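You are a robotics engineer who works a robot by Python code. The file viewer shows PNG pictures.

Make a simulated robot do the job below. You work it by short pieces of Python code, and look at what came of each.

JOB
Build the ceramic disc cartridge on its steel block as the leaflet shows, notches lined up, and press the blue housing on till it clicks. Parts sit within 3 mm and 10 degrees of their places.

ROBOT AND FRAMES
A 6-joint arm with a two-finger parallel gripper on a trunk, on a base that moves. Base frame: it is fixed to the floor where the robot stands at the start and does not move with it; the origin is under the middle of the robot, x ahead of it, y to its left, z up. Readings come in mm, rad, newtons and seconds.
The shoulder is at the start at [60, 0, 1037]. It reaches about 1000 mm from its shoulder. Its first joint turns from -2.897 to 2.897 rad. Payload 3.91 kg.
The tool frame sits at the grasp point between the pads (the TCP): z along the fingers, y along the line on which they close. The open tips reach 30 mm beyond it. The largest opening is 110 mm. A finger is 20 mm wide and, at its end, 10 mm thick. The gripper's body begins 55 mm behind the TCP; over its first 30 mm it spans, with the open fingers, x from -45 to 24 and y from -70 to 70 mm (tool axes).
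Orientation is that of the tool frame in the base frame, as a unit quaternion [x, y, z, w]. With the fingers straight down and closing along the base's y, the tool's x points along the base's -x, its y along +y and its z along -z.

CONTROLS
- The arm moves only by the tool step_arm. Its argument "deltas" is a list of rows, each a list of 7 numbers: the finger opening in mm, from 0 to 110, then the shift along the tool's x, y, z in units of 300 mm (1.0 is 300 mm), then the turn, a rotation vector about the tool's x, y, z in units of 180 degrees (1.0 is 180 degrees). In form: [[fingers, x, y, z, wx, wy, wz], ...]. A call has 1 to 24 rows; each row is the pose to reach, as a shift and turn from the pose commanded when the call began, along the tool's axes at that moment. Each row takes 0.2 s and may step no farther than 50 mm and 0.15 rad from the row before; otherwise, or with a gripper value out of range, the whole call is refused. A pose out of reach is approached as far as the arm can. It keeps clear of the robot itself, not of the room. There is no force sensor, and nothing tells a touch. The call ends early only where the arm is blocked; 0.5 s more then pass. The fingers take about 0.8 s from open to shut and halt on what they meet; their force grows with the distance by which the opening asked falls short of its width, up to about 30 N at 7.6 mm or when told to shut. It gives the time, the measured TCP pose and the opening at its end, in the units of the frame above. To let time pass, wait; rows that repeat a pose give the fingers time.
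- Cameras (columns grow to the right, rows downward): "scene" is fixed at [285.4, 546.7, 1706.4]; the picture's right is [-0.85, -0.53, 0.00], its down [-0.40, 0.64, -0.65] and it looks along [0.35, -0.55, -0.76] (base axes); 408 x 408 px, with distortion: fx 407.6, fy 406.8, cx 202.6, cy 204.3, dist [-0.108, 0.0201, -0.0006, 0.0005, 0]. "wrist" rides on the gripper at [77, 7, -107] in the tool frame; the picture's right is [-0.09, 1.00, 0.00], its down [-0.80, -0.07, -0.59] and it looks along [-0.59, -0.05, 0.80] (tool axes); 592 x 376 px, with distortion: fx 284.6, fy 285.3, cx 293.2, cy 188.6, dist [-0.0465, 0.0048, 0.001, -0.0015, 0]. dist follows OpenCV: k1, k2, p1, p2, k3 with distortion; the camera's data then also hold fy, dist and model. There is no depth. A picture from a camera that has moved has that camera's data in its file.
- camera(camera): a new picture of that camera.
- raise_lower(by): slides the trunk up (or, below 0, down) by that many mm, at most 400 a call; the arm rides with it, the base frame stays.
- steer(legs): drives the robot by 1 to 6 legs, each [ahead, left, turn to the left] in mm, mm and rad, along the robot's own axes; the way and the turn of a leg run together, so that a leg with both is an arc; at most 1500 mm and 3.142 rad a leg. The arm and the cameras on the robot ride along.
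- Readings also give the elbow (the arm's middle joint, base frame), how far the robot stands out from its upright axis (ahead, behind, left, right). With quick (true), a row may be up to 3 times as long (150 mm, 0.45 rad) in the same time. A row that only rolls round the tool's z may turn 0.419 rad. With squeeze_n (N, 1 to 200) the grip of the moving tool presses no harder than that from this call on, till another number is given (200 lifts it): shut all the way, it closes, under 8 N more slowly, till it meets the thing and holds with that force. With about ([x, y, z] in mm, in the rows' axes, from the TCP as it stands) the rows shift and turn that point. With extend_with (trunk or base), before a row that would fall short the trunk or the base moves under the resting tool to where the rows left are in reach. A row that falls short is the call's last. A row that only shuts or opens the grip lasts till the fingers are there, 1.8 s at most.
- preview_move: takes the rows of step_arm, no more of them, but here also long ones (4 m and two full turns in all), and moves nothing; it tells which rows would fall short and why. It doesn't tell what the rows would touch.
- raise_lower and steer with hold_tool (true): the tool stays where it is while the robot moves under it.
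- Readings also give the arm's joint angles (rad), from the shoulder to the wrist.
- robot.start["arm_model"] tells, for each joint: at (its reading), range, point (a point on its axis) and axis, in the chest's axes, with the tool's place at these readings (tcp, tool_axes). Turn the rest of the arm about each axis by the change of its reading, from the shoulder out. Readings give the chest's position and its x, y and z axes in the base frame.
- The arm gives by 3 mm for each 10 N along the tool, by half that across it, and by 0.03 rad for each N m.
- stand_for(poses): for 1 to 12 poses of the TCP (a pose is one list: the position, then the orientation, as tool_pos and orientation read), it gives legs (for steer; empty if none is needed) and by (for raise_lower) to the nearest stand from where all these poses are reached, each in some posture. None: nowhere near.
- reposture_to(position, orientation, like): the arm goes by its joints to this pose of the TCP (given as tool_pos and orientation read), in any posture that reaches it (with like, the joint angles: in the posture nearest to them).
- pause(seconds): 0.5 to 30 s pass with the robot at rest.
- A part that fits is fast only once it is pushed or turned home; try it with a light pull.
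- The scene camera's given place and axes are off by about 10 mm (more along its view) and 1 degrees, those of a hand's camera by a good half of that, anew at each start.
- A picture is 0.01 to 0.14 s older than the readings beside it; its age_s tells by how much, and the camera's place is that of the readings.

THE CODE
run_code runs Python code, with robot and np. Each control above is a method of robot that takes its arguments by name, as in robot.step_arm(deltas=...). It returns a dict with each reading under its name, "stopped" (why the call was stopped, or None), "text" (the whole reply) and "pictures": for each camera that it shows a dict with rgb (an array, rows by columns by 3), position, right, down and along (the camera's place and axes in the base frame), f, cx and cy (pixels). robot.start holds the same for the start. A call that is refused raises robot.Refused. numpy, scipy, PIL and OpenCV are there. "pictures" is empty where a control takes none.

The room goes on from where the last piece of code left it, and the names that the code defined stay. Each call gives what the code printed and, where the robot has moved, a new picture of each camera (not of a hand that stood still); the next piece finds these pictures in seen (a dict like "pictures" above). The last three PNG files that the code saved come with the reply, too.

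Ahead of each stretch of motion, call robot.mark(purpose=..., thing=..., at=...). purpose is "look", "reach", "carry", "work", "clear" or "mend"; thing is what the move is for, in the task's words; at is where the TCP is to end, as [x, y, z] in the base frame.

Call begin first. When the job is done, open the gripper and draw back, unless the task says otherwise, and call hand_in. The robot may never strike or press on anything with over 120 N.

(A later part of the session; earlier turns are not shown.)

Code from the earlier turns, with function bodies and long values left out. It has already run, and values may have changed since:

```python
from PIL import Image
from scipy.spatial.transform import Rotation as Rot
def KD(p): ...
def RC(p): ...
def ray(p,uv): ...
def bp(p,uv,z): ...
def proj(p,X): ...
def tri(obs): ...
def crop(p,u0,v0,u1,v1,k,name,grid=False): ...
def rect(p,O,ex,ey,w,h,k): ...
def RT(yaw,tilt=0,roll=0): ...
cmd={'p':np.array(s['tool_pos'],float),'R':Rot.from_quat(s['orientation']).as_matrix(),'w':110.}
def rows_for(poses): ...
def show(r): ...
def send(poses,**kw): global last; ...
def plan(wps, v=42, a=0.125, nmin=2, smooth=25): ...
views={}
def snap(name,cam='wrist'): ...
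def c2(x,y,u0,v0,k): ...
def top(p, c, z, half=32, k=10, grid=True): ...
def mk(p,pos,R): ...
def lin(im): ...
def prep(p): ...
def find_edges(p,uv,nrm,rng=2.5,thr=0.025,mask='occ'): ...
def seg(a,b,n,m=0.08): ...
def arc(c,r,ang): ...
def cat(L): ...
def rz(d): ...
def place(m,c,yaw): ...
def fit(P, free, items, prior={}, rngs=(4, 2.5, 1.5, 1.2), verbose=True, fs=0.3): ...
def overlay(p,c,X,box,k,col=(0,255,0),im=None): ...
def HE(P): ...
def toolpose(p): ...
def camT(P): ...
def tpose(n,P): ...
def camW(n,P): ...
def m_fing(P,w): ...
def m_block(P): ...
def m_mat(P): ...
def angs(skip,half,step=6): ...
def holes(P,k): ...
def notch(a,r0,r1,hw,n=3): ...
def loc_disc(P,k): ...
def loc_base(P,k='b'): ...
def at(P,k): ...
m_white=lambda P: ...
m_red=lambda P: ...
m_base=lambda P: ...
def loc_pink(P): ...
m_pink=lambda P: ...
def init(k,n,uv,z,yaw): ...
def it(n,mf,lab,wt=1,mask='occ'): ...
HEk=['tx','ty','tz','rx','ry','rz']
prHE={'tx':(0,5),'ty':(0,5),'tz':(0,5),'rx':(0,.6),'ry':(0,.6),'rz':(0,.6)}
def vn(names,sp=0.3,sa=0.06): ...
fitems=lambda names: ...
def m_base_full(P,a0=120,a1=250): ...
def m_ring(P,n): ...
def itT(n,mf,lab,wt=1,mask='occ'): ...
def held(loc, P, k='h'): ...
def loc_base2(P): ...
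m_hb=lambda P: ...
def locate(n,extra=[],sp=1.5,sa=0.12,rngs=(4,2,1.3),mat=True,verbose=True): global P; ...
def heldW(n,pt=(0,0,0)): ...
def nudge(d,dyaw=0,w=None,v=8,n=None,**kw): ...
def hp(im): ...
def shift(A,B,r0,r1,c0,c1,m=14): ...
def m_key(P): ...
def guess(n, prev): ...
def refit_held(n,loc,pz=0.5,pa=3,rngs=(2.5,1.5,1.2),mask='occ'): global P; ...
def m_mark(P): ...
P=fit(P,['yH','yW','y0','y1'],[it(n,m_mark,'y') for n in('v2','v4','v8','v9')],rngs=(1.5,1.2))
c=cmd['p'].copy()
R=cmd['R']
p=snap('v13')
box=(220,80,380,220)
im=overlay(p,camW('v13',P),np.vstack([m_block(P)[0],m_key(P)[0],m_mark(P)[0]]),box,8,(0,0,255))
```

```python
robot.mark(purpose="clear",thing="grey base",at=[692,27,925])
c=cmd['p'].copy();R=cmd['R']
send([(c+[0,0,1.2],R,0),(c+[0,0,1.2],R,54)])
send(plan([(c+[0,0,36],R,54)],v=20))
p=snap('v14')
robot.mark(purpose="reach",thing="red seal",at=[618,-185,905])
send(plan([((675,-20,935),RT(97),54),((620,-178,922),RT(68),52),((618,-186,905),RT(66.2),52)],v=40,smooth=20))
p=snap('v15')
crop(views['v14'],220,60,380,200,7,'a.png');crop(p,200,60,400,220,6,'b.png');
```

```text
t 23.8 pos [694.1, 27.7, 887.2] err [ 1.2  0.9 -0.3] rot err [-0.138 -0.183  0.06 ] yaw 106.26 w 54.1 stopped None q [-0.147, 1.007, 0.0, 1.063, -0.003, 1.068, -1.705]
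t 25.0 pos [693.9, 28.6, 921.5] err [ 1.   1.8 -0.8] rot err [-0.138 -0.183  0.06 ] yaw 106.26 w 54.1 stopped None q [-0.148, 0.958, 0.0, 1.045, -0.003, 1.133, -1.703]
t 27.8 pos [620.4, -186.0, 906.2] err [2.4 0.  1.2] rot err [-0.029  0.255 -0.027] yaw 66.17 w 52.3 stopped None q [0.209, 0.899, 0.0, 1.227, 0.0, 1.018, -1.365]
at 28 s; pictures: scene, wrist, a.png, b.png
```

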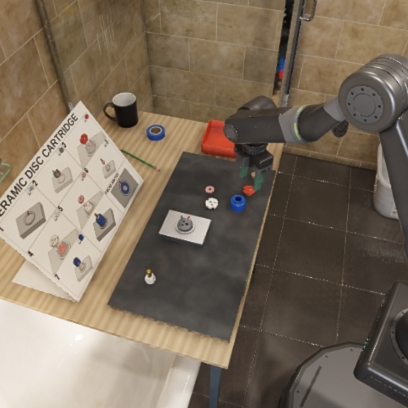

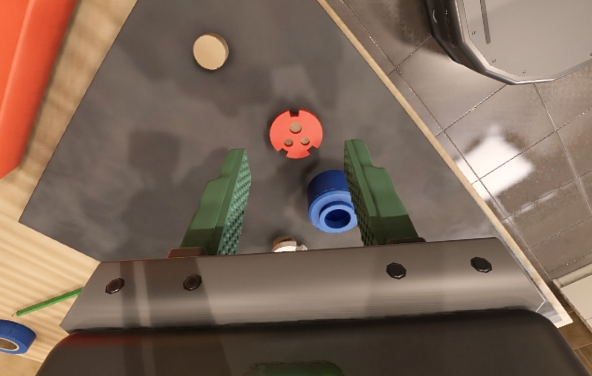

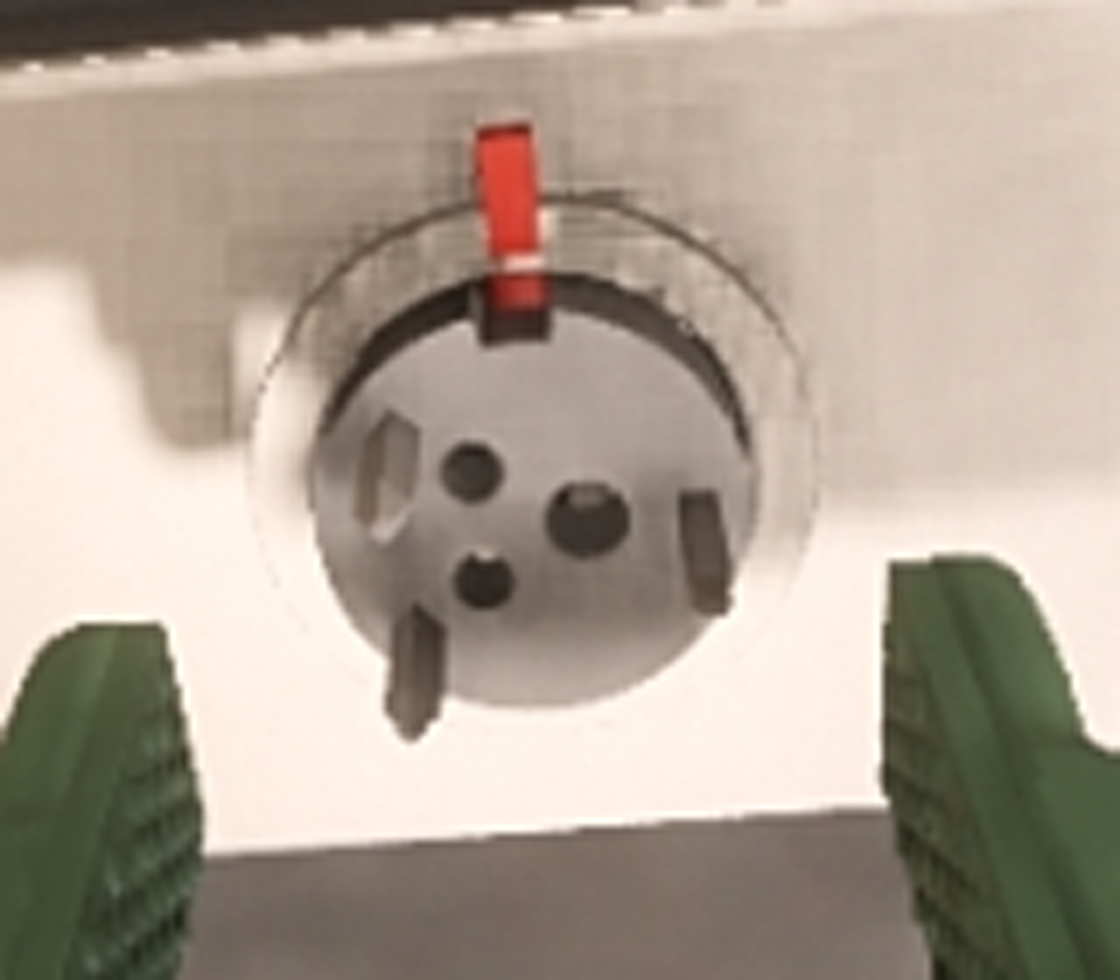

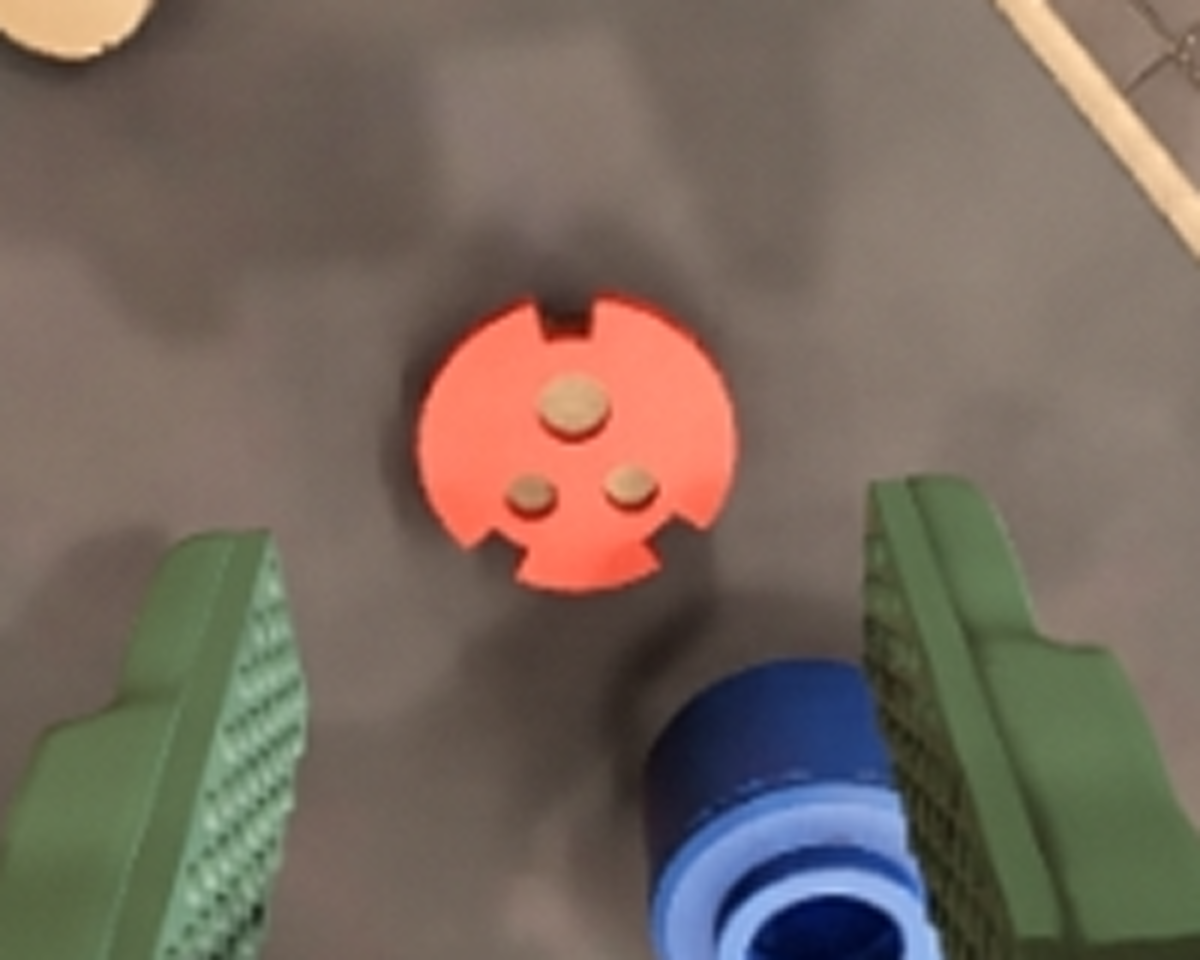

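```python
guess('v14','v9');locate('v14',extra=[it('v14',m_mark,'y',1.5)],rngs=(2.5,1.5,1.2))
P.update(bx=692.6,by=26.9,bz=863,byaw=196.3)
P=fit(P,['bx','by','bz','byaw'],[it('v14',m_base,'b')],rngs=(2,1.5,1.2))
vn(['v15']);Q=dict(P);c=bp(camW('v15',P),c2(578,445,200,60,6),845);Q.update(r_x=c[0],r_y=c[1])
Q=fit(Q,['r_x','r_y','r_z','r_yaw'],[it('v15',m_red,'r')],rngs=(3,2,1.2))
P['v15dx']=P['r_x']-Q['r_x'];P['v15dy']=P['r_y']-Q['r_y'];print(P['v15dx'],P['v15dy'])
def m_cork(P): return arc((P['cx'],P['cy'],P['cz']),P['cr'],np.arange(0,360,12))
c=bp(camW('v15',P),(209.5,52.5),843);P.update(cx=c[0],cy=c[1],cz=843,cr=10)
names=['v1','v2','v4','v5','v8','v14','v15']
fr,pr=vn(names,0.7,0.08)
items=fitems(('v2','v3','v5','v14','v15'))+[it(n,m_block,'k') for n in('v1','v2','v4','v5','v8','v14')]+[it(n,m_mark,'y') for n in('v2','v4','v8','v14')]+[it(n,m_mat,'m',0.6) for n in names]+[it(n,m_white,'w',0.6) for n in('v1','v2')]+[it(n,m_red,'r',0.6) for n in('v1','v15')]+[it(n,m_cork,'c',0.6) for n in('v1','v15')]
P=fit(P,HEk+['fh','fd','kx','ky','kz','kyaw','kL','kW','yH','yW','y0','y1','mx','my','mz','myaw','mL','mW','wx','wy','wz','wr','r_x','r_y','r_z','r_r','r_yaw','cx','cy','cz','cr']+fr,items,prior={**prHE,**pr},rngs=(2.5,1.5,1.2))
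p=views['v15'];box=(180,20,340,170);im=overlay(p,camW('v15',P),np.vstack([m_red(P)[0],m_cork(P)[0]]),box,8);Image.fromarray(im).save('a.png')
```

```text
v14dx=-2.21±0.09  v14dy=0.75±0.09  v14dz=0.43±0.09  v14ax=-0.03±0.08  v14ay=0.14±0.06  v14az=0.05±0.05
v14k n=82 med=0.12 | v14m n=31 med=0.52 | v14y n=26 med=0.18
tool [692.714  28.27  922.469] minus cmd [ 74.714 214.27   17.469] rot [-0.132 -0.153 39.947]
bx=692.69±0.04  by=27.29±0.12  bz=862.64±0.25  byaw=196.36±0.23
v14b n=126 med=0.12
r_x=619.21±0.07  r_y=-186.24±0.12  r_z=844.98±0.28  r_yaw=-113.82±0.21
v15r n=125 med=0.09
-0.9746496673676575 1.2331311075957956
tx=4.89±0.18  ty=-1.95±0.15  tz=0.73±0.25  rx=-0.23±0.04  ry=-0.28±0.05  rz=-0.07±0.05  fh=9.65±0.05  fd=0.72±0.07  kx=693.59±0.31  ky=26.96±0.29  kz=850.77±0.42  kyaw=16.28±0.06  kL=118.94±0.19  kW=83.55±0.14  yH=4.58±0.08  yW=2.34±0.04  y0=22.83±0.07  y1=33.06±0.08  mx=658.68±0.31  my=-1.50±0.31  mz=831.28±0.48  myaw=16.20±0.06  mL=299.29±0.46  mW=559.38±0.80  wx=680.76±0.34  wy=-84.00±0.31  wz=847.52±0.47  wr=17.19±0.05  r_x=619.08±0.36  r_y=-185.59±0.38  r_z=844.91±0.59  r_r=17.08±0.06  r_yaw=-113.79±0.23  cx=637.81±0.42  cy=-252.17±0.46  cz=841.72±0.57  cr=8.93±0.05  v1dx=0.70±0.33  v1dy=-0.65±0.37  v1dz=-0.36±0.32  v1ax=-0.09±0.05  v1ay=0.01±0.06  v1az=0.03±0.04  v2dx=0.97±0.29  v2dy=-0.53±0.30  v2dz=0.10±0.31  v2ax=-0.02±0.04  v2ay=-0.02±0.06  v2az=-0.03±0.04  v4dx=-0.98±0.37  v4dy=-0.04±0.40  v4dz=0.09±0.34  v4ax=0.08±0.06  v4ay=0.02±0.06  v4az=-0.01±0.06  v5dx=0.49±0.42  v5dy=0.98±0.44  v5dz=0.23±0.39  v5ax=0.01±0.07  v5ay=-0.01±0.07  v5az=0.07±0.05  v8dx=-0.08±0.34  v8dy=-0.44±0.29  v8dz=-0.11±0.30  v8ax=-0.00±0.06  v8ay=0.03±0.05  v8az=-0.03±0.05  v14dx=-0.95±0.34  v14dy=0.13±0.30  v14dz=0.07±0.30  v14ax=-0.01±0.06  v14ay=0.06±0.05  v14az=0.03±0.05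  v15dx=-0.14±0.34  v15dy=0.56±0.44  v15dz=-0.03±0.38  v15ax=0.01±0.08  v15ay=-0.00±0.06  v15az=-0.04±0.04
v2f n=59 med=0.09 | v3f n=60 med=0.09 | v5f n=60 med=0.10 | v14f n=59 med=0.25 | v15f n=60 med=0.26 | v1k n=61 med=0.09 | v2k n=96 med=0.11 | v4k n=59 med=0.07 | v5k n=34 med=0.10 | v8k n=84 med=0.14 | v14k n=82 med=0.11 | v2y n=26 med=0.05 | v4y n=25 med=0.10 | v8y n=26 med=0.10 | v14y n=26 med=0.17 | v1m n=41 med=0.05 | v2m n=61 med=0.08 | v4m n=26 med=0.12 | v5m n=58 med=0.11 | v8m n=29 med=0.07 | v14m n=31 med=0.16 | v15m n=72 med=0.07 | v1w n=124 med=0.09 | v2w n=125 med=0.07 | v1r n=125 med=0.11 | v15r n=125 med=0.10 | v1c n=30 med=0.09 | v15c n=30 med=0.08
at 28 s; pictures: a.png
```

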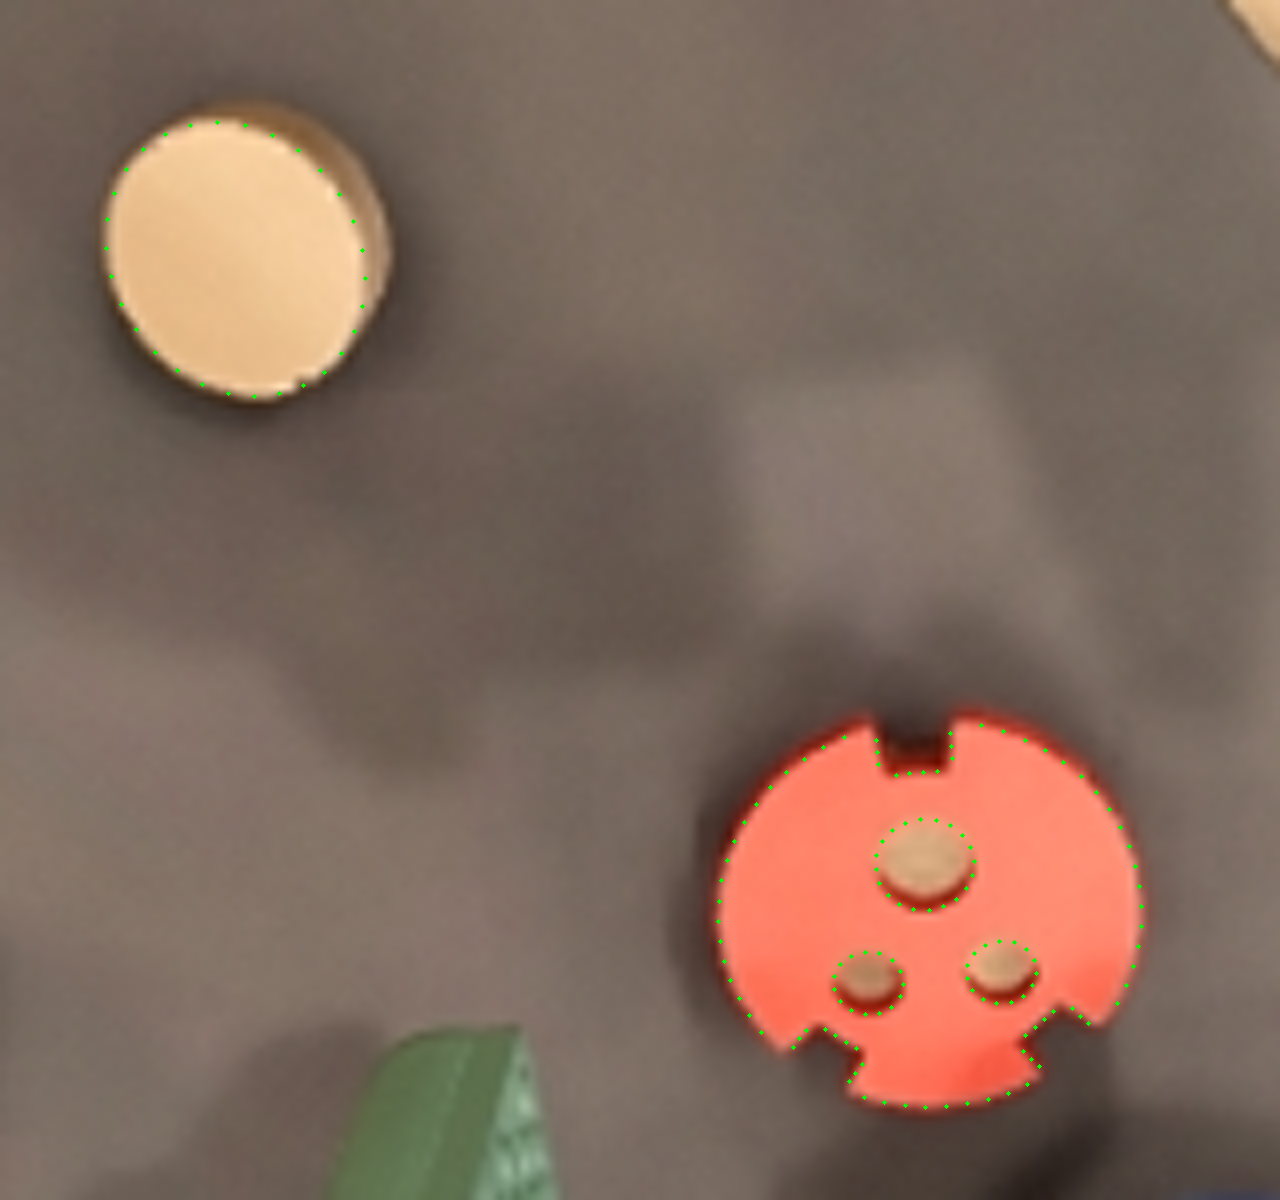

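```python
def m_f2(P,w):
    L=[];h=P['fh']
    for sg,k in((-1,'fl'),(1,'fr')):
        y=sg*(w/2+P[k])
        L+=[seg((-h,y,30),(h,y,30),12,0.12),seg((-h,y,28),(-h,y,-15),14),seg((h,y,30),(h,y+sg*3.2,30),4,0.25)]
    return cat(L)
for n in['v1','v2','v3','v4','v5','v6','v14','v15','v7','v8']:
    w=views[n]['width'];Q=dict(P,fl=P['fd'],fr=P['fd'])
    Q=fit(Q,['fl','fr'],[(n,views[n],camT,lambda P:m_f2(P,w),'body',1)],rngs=(2,1.2),verbose=False);print(n,w,round(Q['fl'],2),round(Q['fr'],2),round(Q['fl']+Q['fr'],2))
ims=[crop(views[n],225,128,375,200,5,'a.png') for n in('v6','v14','v15','v7')]
Image.fromarray(np.vstack([np.hstack(ims[:2]),np.hstack(ims[2:])])).save('a.png')
```

```text
v1 110.0 0.63 0.72 1.35
v2 110.0 0.68 0.73 1.41
v3 90.9 0.72 0.73 1.46
v4 70.5 0.84 0.88 1.71
v5 65.8 0.68 0.72 1.41
v6 54.4 0.63 0.67 1.3
v14 54.1 0.89 0.81 1.7
v15 52.3 0.61 0.64 1.25
v7 39.2 0.68 0.61 1.29
v8 39.2 0.73 0.69 1.43
at 28 s; pictures: a.png
```

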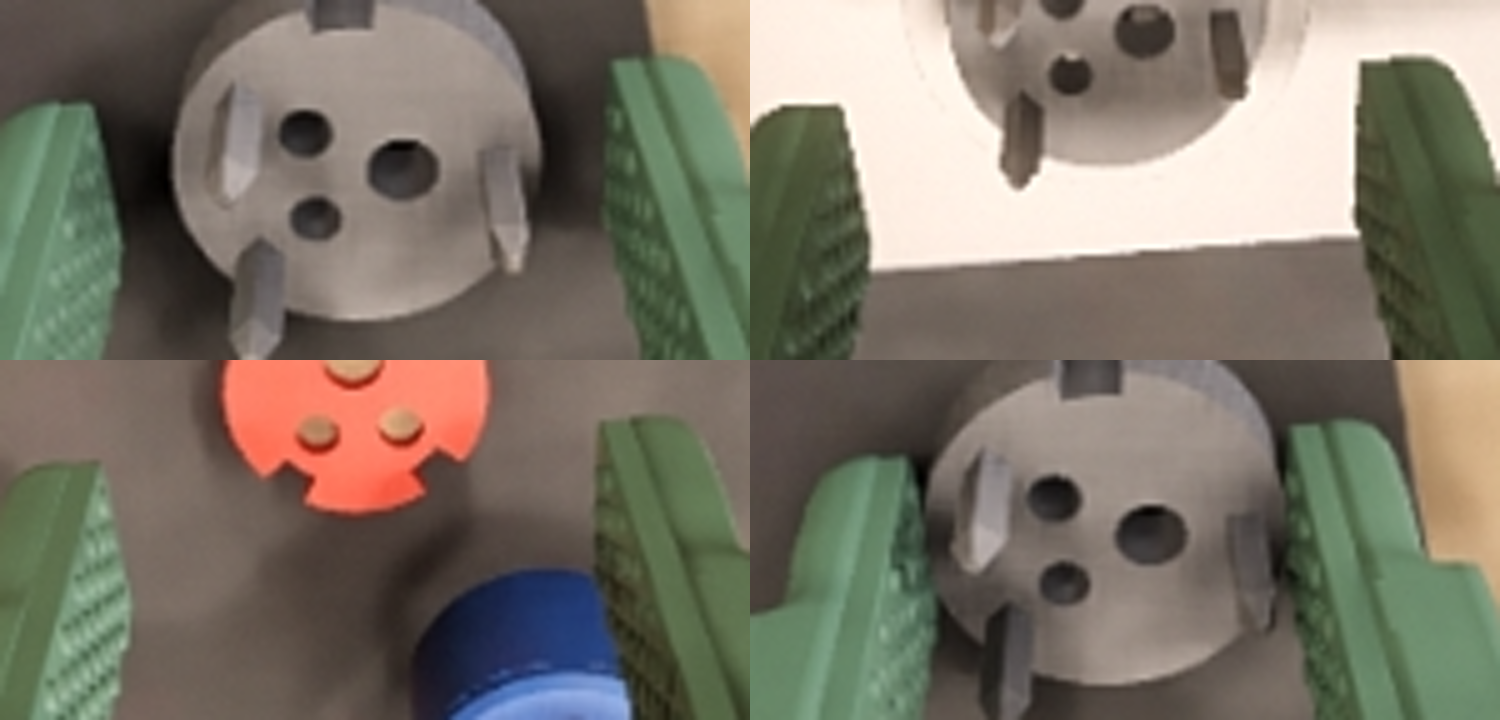

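```python
pos,R=tpose('v15',P);off=pos-cmd['p'];print(off)
tgt=np.array([P['r_x'],P['r_y'],870.6])
robot.mark(purpose="reach",thing="red seal",at=[float(x) for x in tgt])
send(plan([(tgt-off,RT(66.2),47)],v=13))
p=snap('v16');guess('v16','v15')
fr,pr=vn(['v16'],1.0,0.1)
P=fit(P,fr,[it('v16',m_red,'r'),it('v16',m_cork,'c'),it('v16',m_mat,'m',0.6)],prior=pr,rngs=(3,2,1.2))
pos,R=tpose('v16',P);print('tool',pos,pos-cmd['p'],'seal in tool',R.T@(np.array(at(P,'r_')[0])-pos))
Image.fromarray(overlay(p,camW('v16',P),m_red(P)[0],(220,110,380,220),8)).save('a.png')
```

```text
[ 1.536 -0.065  0.72 ]
t 29.4 pos [620.0, -183.5, 870.1] err [2.455 2.022 0.22 ] rot err [-0.125  0.192 -0.027] yaw 66.17 w 47.5 stopped None q [0.208, 0.948, 0.0, 1.248, 0.0, 0.944, -1.363]
v16dx=0.46±0.03  v16dy=0.05±0.05  v16dz=0.44±0.07  v16ax=0.11±0.06  v16ay=-0.02±0.04  v16az=-0.10±0.02
v16r n=125 med=0.11 | v16c n=30 med=0.09 | v16m n=62 med=0.07
tool [ 618.531 -183.836  870.857] [0.986 1.686 0.977] seal in tool [ 1.37  -1.177 25.944]
at 29 s; pictures: scene, wrist, a.png
```

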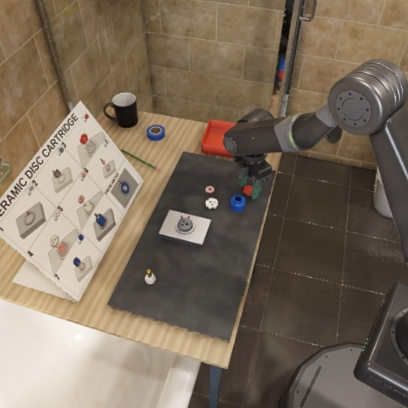

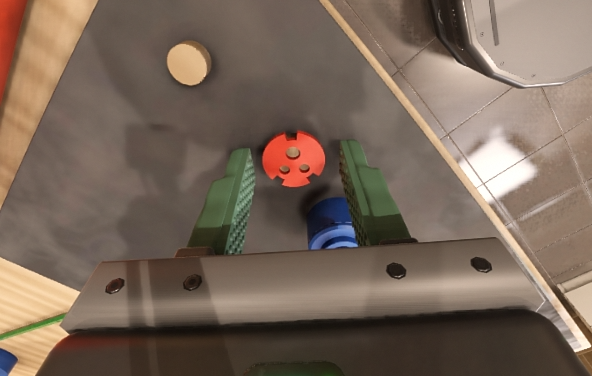

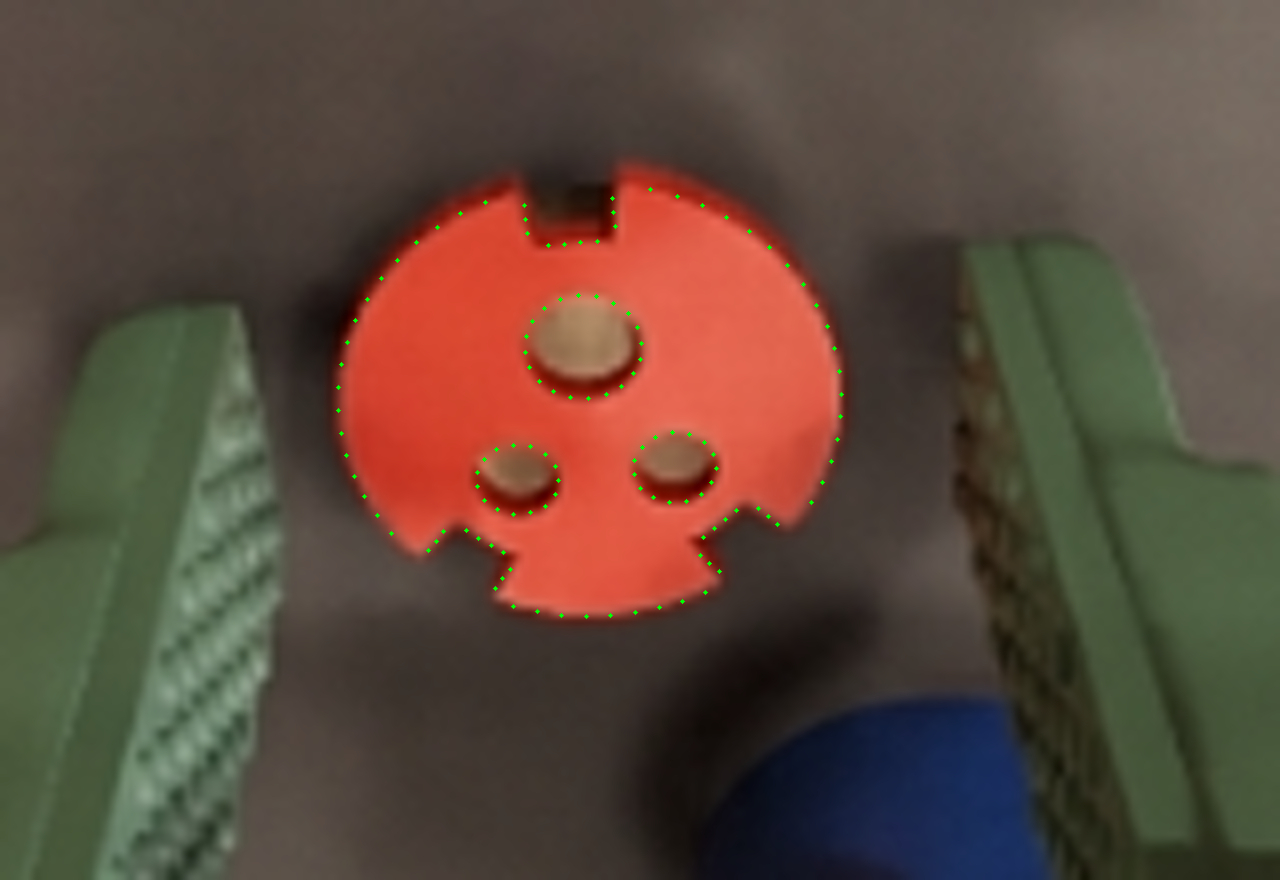

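```python
c=cmd['p']+[0.3,-0.9,-0.1]
send([(c,cmd['R'],40),(c,cmd['R'],0)],squeeze_n=12)
p=snap('v17')
loc_red=lambda P:loc_disc(P,'r_')
P.update(hx=0.8,hy=0,hz=25.9,hyaw=180,hax=0,hay=0);refit_held('v17',loc_red,pz=1)
Image.fromarray(overlay(p,camT(P),held(loc_red(P),P)[0],(220,110,380,220),8)).save('a.png')
```

```text
t 31.1 pos [619.4, -183.9, 870.4] err [1.555 2.522 0.62 ] rot err [-0.317  0.067 -0.027] yaw 66.17 w 33.1 stopped None q [0.206, 0.949, 0.0, 1.244, -0.003, 0.946, -1.36]
hx=1.16±0.22  hy=-0.04±0.03  hz=25.81±0.38  hyaw=180.04±0.21  hax=1.31±0.42  hay=-0.02±0.40
v17h n=118 med=0.12
at 31 s; pictures: scene, wrist, a.png
```

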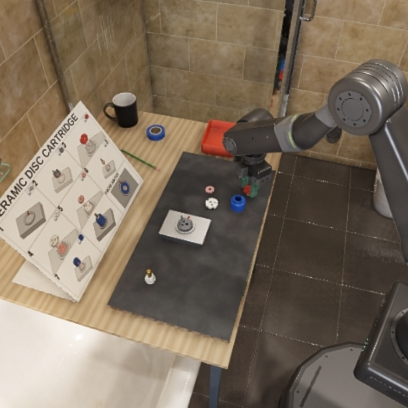

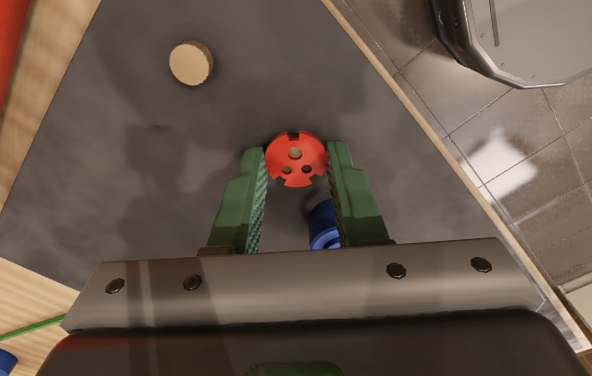

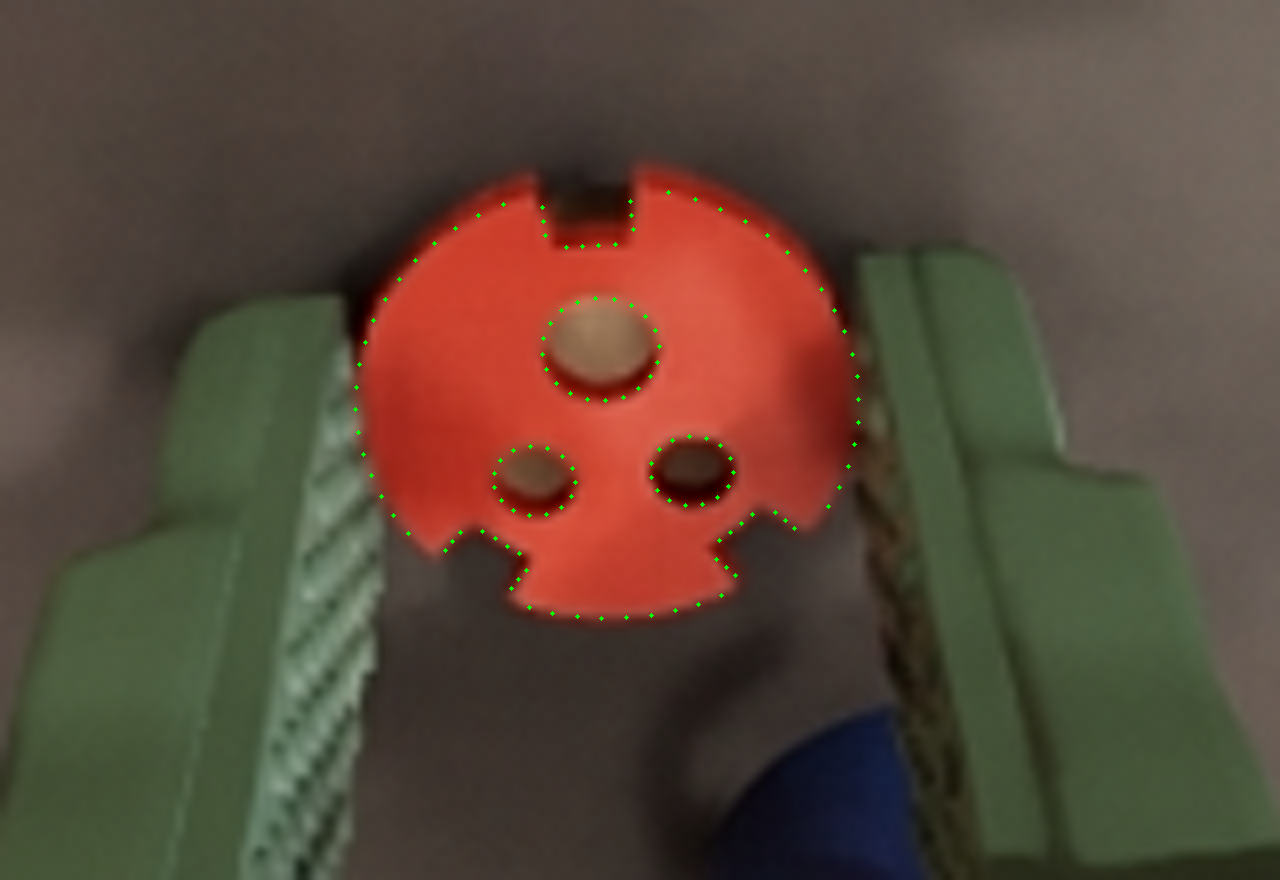

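```python
P.update(bx=693.9,by=27.2,bz=861.4)
P=fit(P,['bx','by','bz','byaw'],[it('v14',m_base,'b')],rngs=(2,1.5,1.2))
B5=dict(P,bx=502.5,by=208,bz=842.2,byaw=95.4);B5=fit(B5,['bx','by','bz','byaw'],[it('v5',m_base_full,'b')],rngs=(2.5,1.5,1.2))
B2=dict(P,bx=590,by=190,bz=842.2,byaw=99);B2=fit(B2,['bx','by','bz','byaw'],[it('v2',lambda P:m_base_full(P,200,330),'b')],rngs=(2.5,1.5,1.2))
def inpart(c,B):
    R=rz(B['byaw']);return mk(c,R.T@(c['position']-np.array(at(B,'b')[0])),R.T@RC(c))
c5=inpart(camW('v5',P),B5);c2_=inpart(camW('v2',P),B2);c14=inpart(camW('v14',P),P)
print('tip far',tri([(c5,c2(178,580,250,80,8)),(c2_,c2(1035-640,470,512,15,8))]))
print('tip near',tri([(c5,c2(160,330,250,80,8)),(c2_,c2(1180-640,218,512,15,8))]))
def posts(r0=13.7,r1=16.7,hw=2.2,h0=13,h1=16.5):
    L=[]
    for a in(0,140,220):
        l=[]
        for r in(r0,r1):
            for y in(-hw,hw):
                l+=[seg((r,y,0),(r,y,h0),8,0),seg((r,y,h0),((r0+r1)/2+(r-(r0+r1)/2)*0.3,y*0.3,h1),4,0)]
        L.append(place(cat(l),(0,0,0),a))
    return cat(L)
ims=[overlay(views['v5'],c5,posts()[0],(250,80,330,160),8),overlay(views['v2'],c2_,posts()[0],(512,15,592,95),8),overlay(views['v14'],c14,posts()[0],(256,92,336,172),8)]
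Image.fromarray(np.hstack(ims)).save('a.png')
```

```text
bx=693.93±0.04  by=26.98±0.12  bz=861.78±0.25  byaw=196.37±0.23
v14b n=126 med=0.12
bx=502.28±0.05  by=208.53±0.03  bz=842.52±0.13  byaw=95.43±0.23
v5b n=151 med=0.08
bx=589.82±0.03  by=189.95±0.06  bz=842.50±0.08  byaw=99.14±0.29
v2b n=138 med=0.12
tip far (array([-11.885, -10.025,  19.161]), [array([-0.468, -1.185]), array([0.133, 1.159])])
tip near (array([-11.61 ,  10.292,  18.452]), [array([-0.394, -1.007]), array([0.009, 0.994])])
at 31 s; pictures: a.png
```

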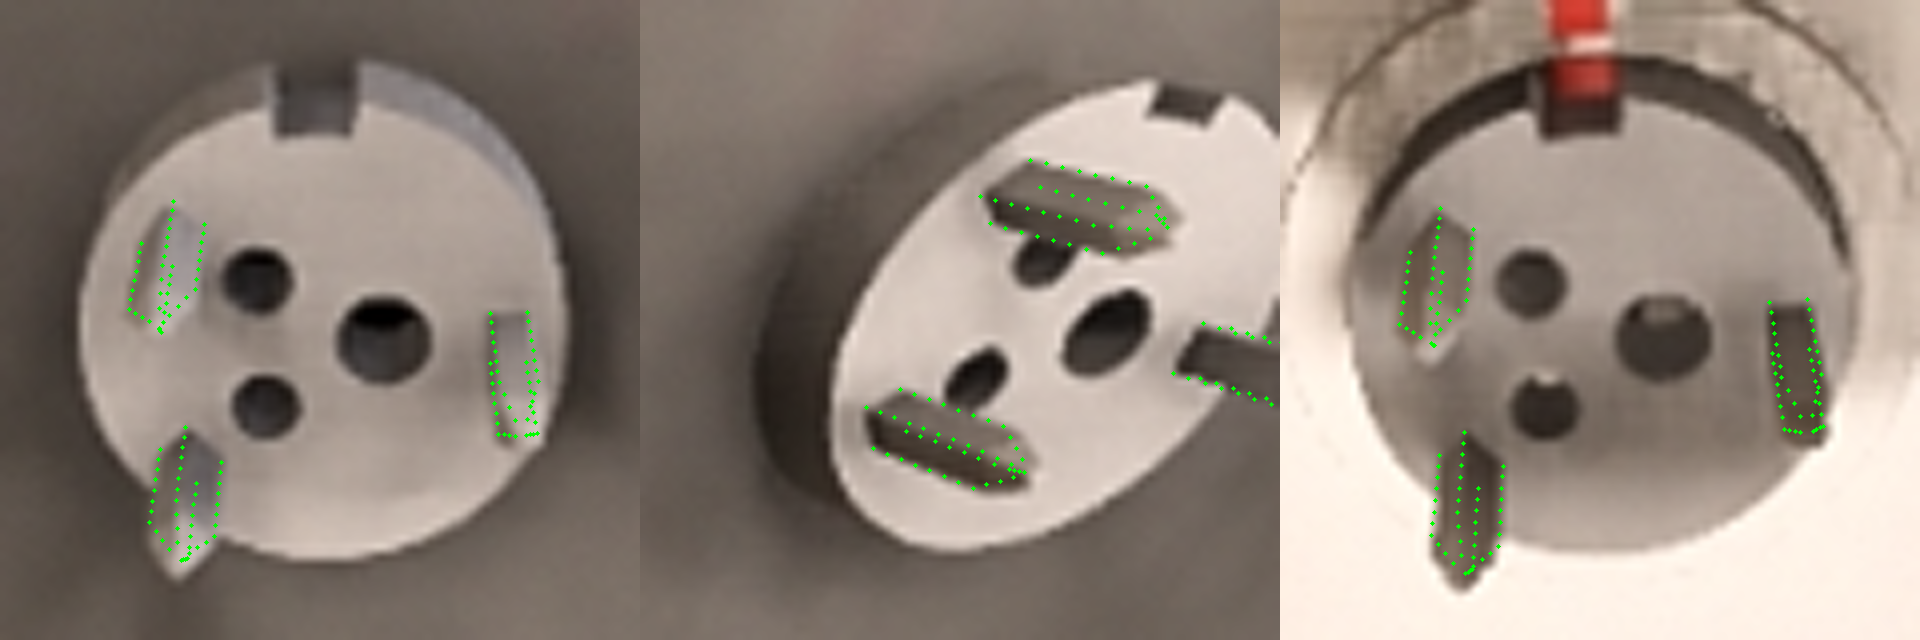

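```python
robot.mark(purpose="carry",thing="red seal",at=[695,27.3,893])
c=cmd['p'].copy()
send(plan([(c+[0,0,42],RT(64),0),((660,-70,932),RT(38),0),((693,22,927),RT(17),0),((694.2,25.8,914),RT(16.4),0)],v=36,smooth=14))
p=snap('v18')
def locate2(n,prev=None,off=None,extra=[],show_box=(170,50,420,230),mark=True):
    # multi-start fit of the hand's pose against the block
    global P
    fr,pr=vn([n],1.2,0.1);best=None
    items=[it(n,m_block,'k'),it(n,m_mat,'m',0.4)]+([it(n,m_mark,'y',1.0)] if mark else [])+extra
    for dx,dy in((0,0),(1.2,0),(-1.2,0),(0,1.2),(0,-1.2)):
        Q=dict(P);Q.update({k:0. for k in fr});Q[n+'dx']=dx;Q[n+'dy']=dy
        Q=fit(Q,fr,items,prior=pr,rngs=(2.5,1.5,1.2),verbose=False);sc=0
        for lab,pp,cf,mf,mask,wt in items:
            cc=cf(Q);X,T=mf(Q);uv=proj(cc,X);t=proj(cc,X+0.05*T)-uv;t/=np.linalg.norm(t,axis=1)[:,None];nn=np.c_[t[:,1],-t[:,0]]
            e,ok=find_edges(pp,uv,nn,1.5,mask=mask);sc+=wt*np.exp(-(((e-uv)*nn).sum(1)[ok]/0.35)**2).sum()
        if best is None or sc>best[0]: best=(sc,Q)
        print(round(sc,1),tpose(n,Q)[0],end=' ; ')
    P=best[1];pos,R=tpose(n,P);print('\ntool',pos,'minus cmd',pos-cmd['p'],'rot',Rot.from_matrix(R@cmd['R'].T).as_rotvec(degrees=True))
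locate2('v18');refit_held('v18',loc_red,pz=0.3)
print(heldW('v18',(0,0,-3)),'target',at(P,'b'))
box=(200,60,400,220);im=overlay(p,camT(P),held(loc_red(P),P)[0],box,7);im=overlay(p,camW('v18',P),np.vstack([m_block(P)[0],m_mark(P)[0],m_base(P)[0]]),box,7,(0,0,255),im);Image.fromarray(im).save('a.png')
```

```text
t 33.9 pos [694.3, 28.1, 914.2] err [0.1 2.3 0.2] rot err [-0.243  0.081  0.038] yaw 16.44 w 33.1 stopped None q [-0.148, 0.972, 0.0, 1.045, -0.003, 1.124, -0.138]
80.6 [694.202  28.488 914.294] ; 80.8 [694.203  28.489 914.289] ; 70.3 [693.566  28.276 914.749] ; 80.8 [694.204  28.489 914.288] ; 80.6 [694.201  28.487 914.297] ; 
tool [694.204  28.489 914.288] minus cmd [0.004 2.689 0.288] rot [-0.252  0.056  0.034]
hx=1.21±0.16  hy=-0.07±0.03  hz=25.73±0.26  hyaw=179.81±0.20  hax=1.40±0.52  hay=1.01±0.35
v18h n=107 med=0.19
(array([692.962,  28.005, 885.563]), np.float64(196.24452522054213)) target ((np.float64(693.9315788360793), np.float64(26.976350095383477), np.float64(861.7773201145337)), np.float64(196.36678650179965))
at 34 s; pictures: scene, wrist, a.png
```

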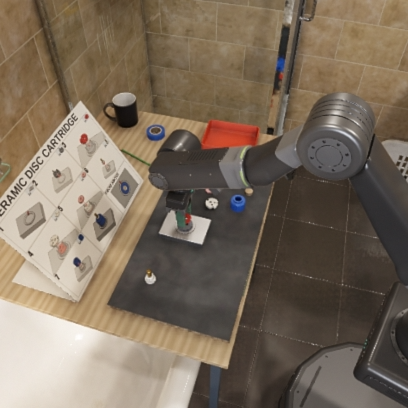

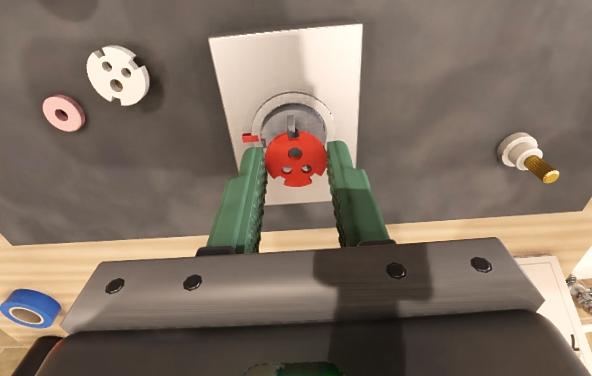

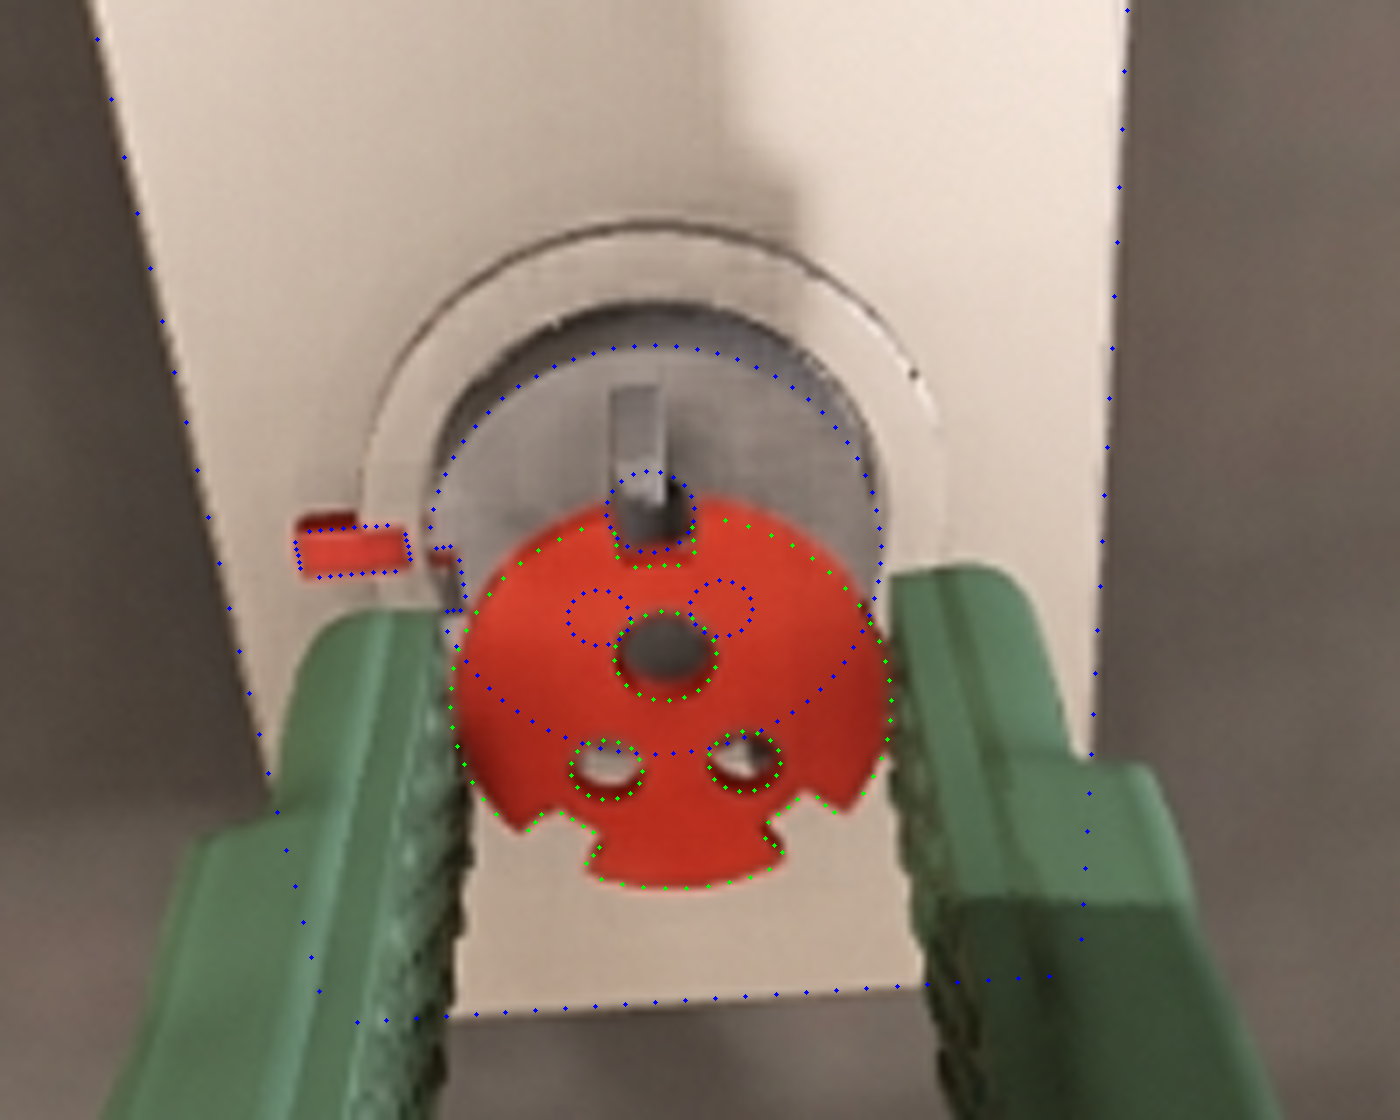

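```python
nudge((1.0,-0.5,-6.3))
p=snap('v19');locate2('v19',extra=[it('v19',m_white,'w',0.4)]);refit_held('v19',loc_red,pz=0.3)
print(heldW('v19',(0,0,-3)),'target',at(P,'b'))
crop(p,220,90,380,210,8,'a.png');
```

```text
t 34.8 pos [696.3, 27.4, 907.7] err [1.1 2.1 0. ] rot err [-0.243  0.081  0.038] yaw 16.44 w 33.1 stopped None q [-0.145, 0.984, 0.0, 1.04, -0.003, 1.117, -0.141]
117.0 [696.434  26.804 908.074] ; 117.0 [696.434  26.8   908.075] ; 111.2 [696.125  26.67  908.305] ; 117.0 [696.434  26.8   908.075] ; 101.1 [696.205  26.745 908.356] ; 
tool [696.434  26.804 908.074] minus cmd [1.234 1.504 0.374] rot [-0.28   0.072  0.056]
hx=1.22±0.15  hy=-0.10±0.03  hz=25.69±0.25  hyaw=179.79±0.20  hax=1.20±0.48  hay=0.87±0.34
v19h n=109 med=0.16
(array([695.194,  26.269, 879.385]), np.float64(196.2377813264547)) target ((np.float64(693.9315788360793), np.float64(26.976350095383477), np.float64(861.7773201145337)), np.float64(196.36678650179965))
at 35 s; pictures: scene, wrist, a.png
```

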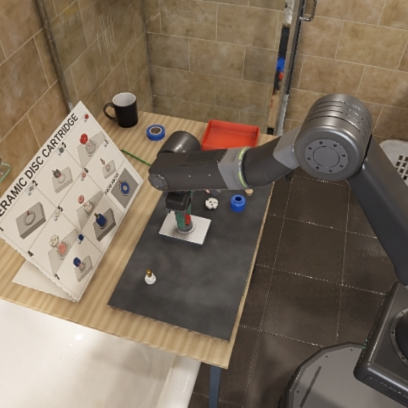

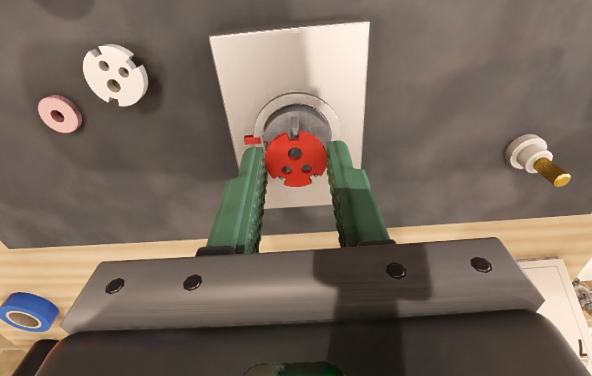

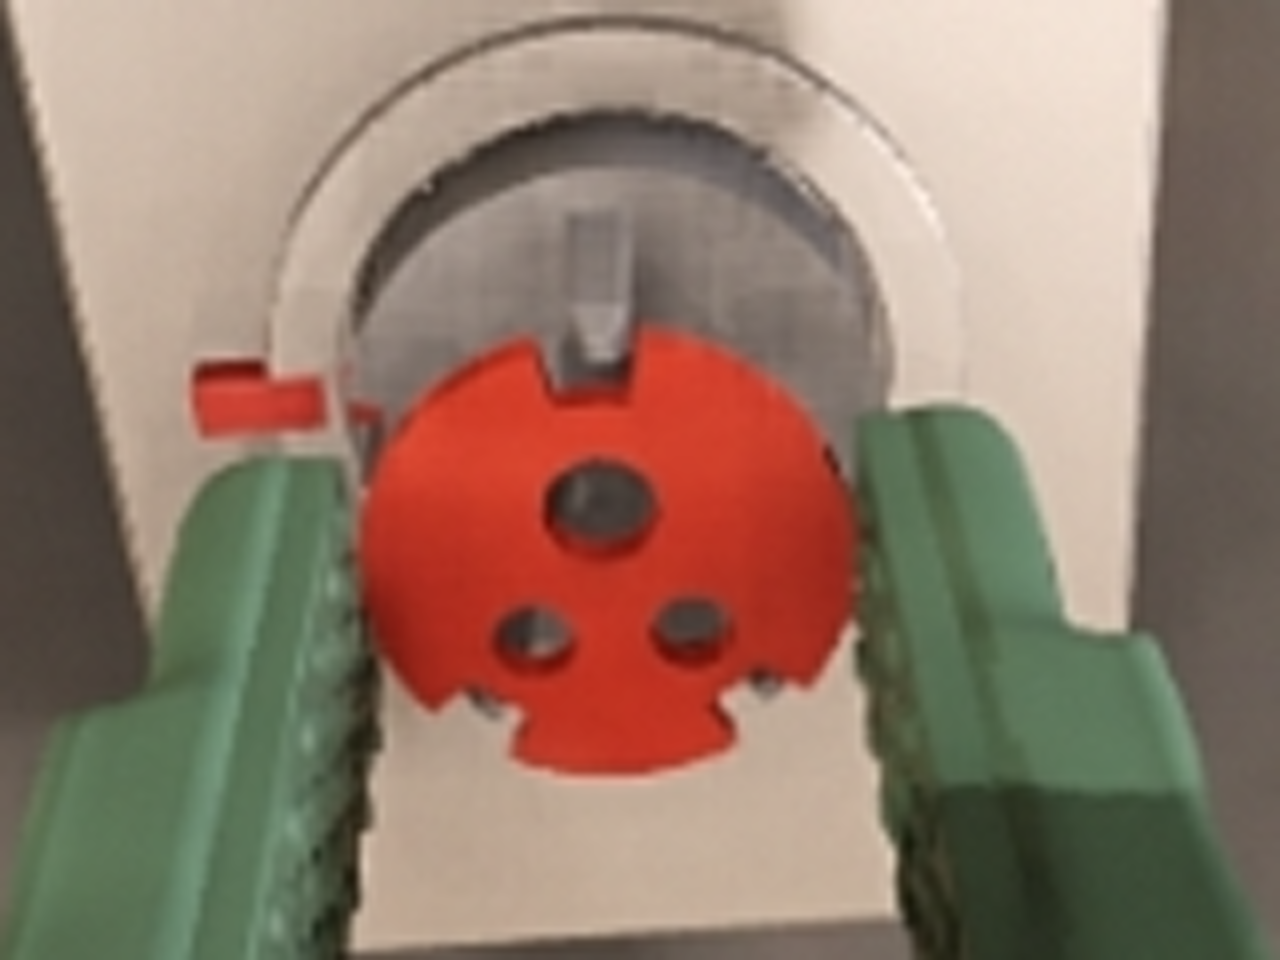

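```python
c=cmd['p'].copy();R=cmd['R']
send([(c+[-0.5,0.15,-0.5],R,0),(c+[-0.6,0.2,-2.5],R,0),(c+[-0.6,0.2,-5.5],R,0)])
p=snap('v20');locate2('v20',extra=[it('v20',m_white,'w',0.4)]);refit_held('v20',loc_red,pz=0.5)
print(heldW('v20',(0,0,-3)),'target',at(P,'b'))
crop(p,220,90,380,210,8,'a.png');
```

```text
t 35.8 pos [696.3, 26.3, 903.0] err [1.7 0.8 0.8] rot err [-0.259  0.194  0.038] yaw 16.44 w 33.1 stopped None q [-0.145, 0.991, 0.0, 1.044, -0.003, 1.108, -0.141]
105.3 [696.116  26.62  902.72 ] ; 105.3 [696.116  26.62  902.719] ; 105.4 [696.115  26.622 902.721] ; 105.4 [696.116  26.621 902.72 ] ; 93.3 [696.193  26.378 902.211] ; 
tool [696.116  26.621 902.72 ] minus cmd [1.516 1.121 0.52 ] rot [-0.266  0.116  0.07 ]
hx=1.11±0.20  hy=-0.09±0.03  hz=25.80±0.33  hyaw=180.37±0.22  hax=2.04±0.47  hay=0.71±0.39
v20h n=107 med=0.13
(array([694.95 ,  26.176, 873.925]), np.float64(196.83740623524392)) target ((np.float64(693.9315788360793), np.float64(26.976350095383477), np.float64(861.7773201145337)), np.float64(196.36678650179965))
at 36 s; pictures: scene, wrist, a.png
```

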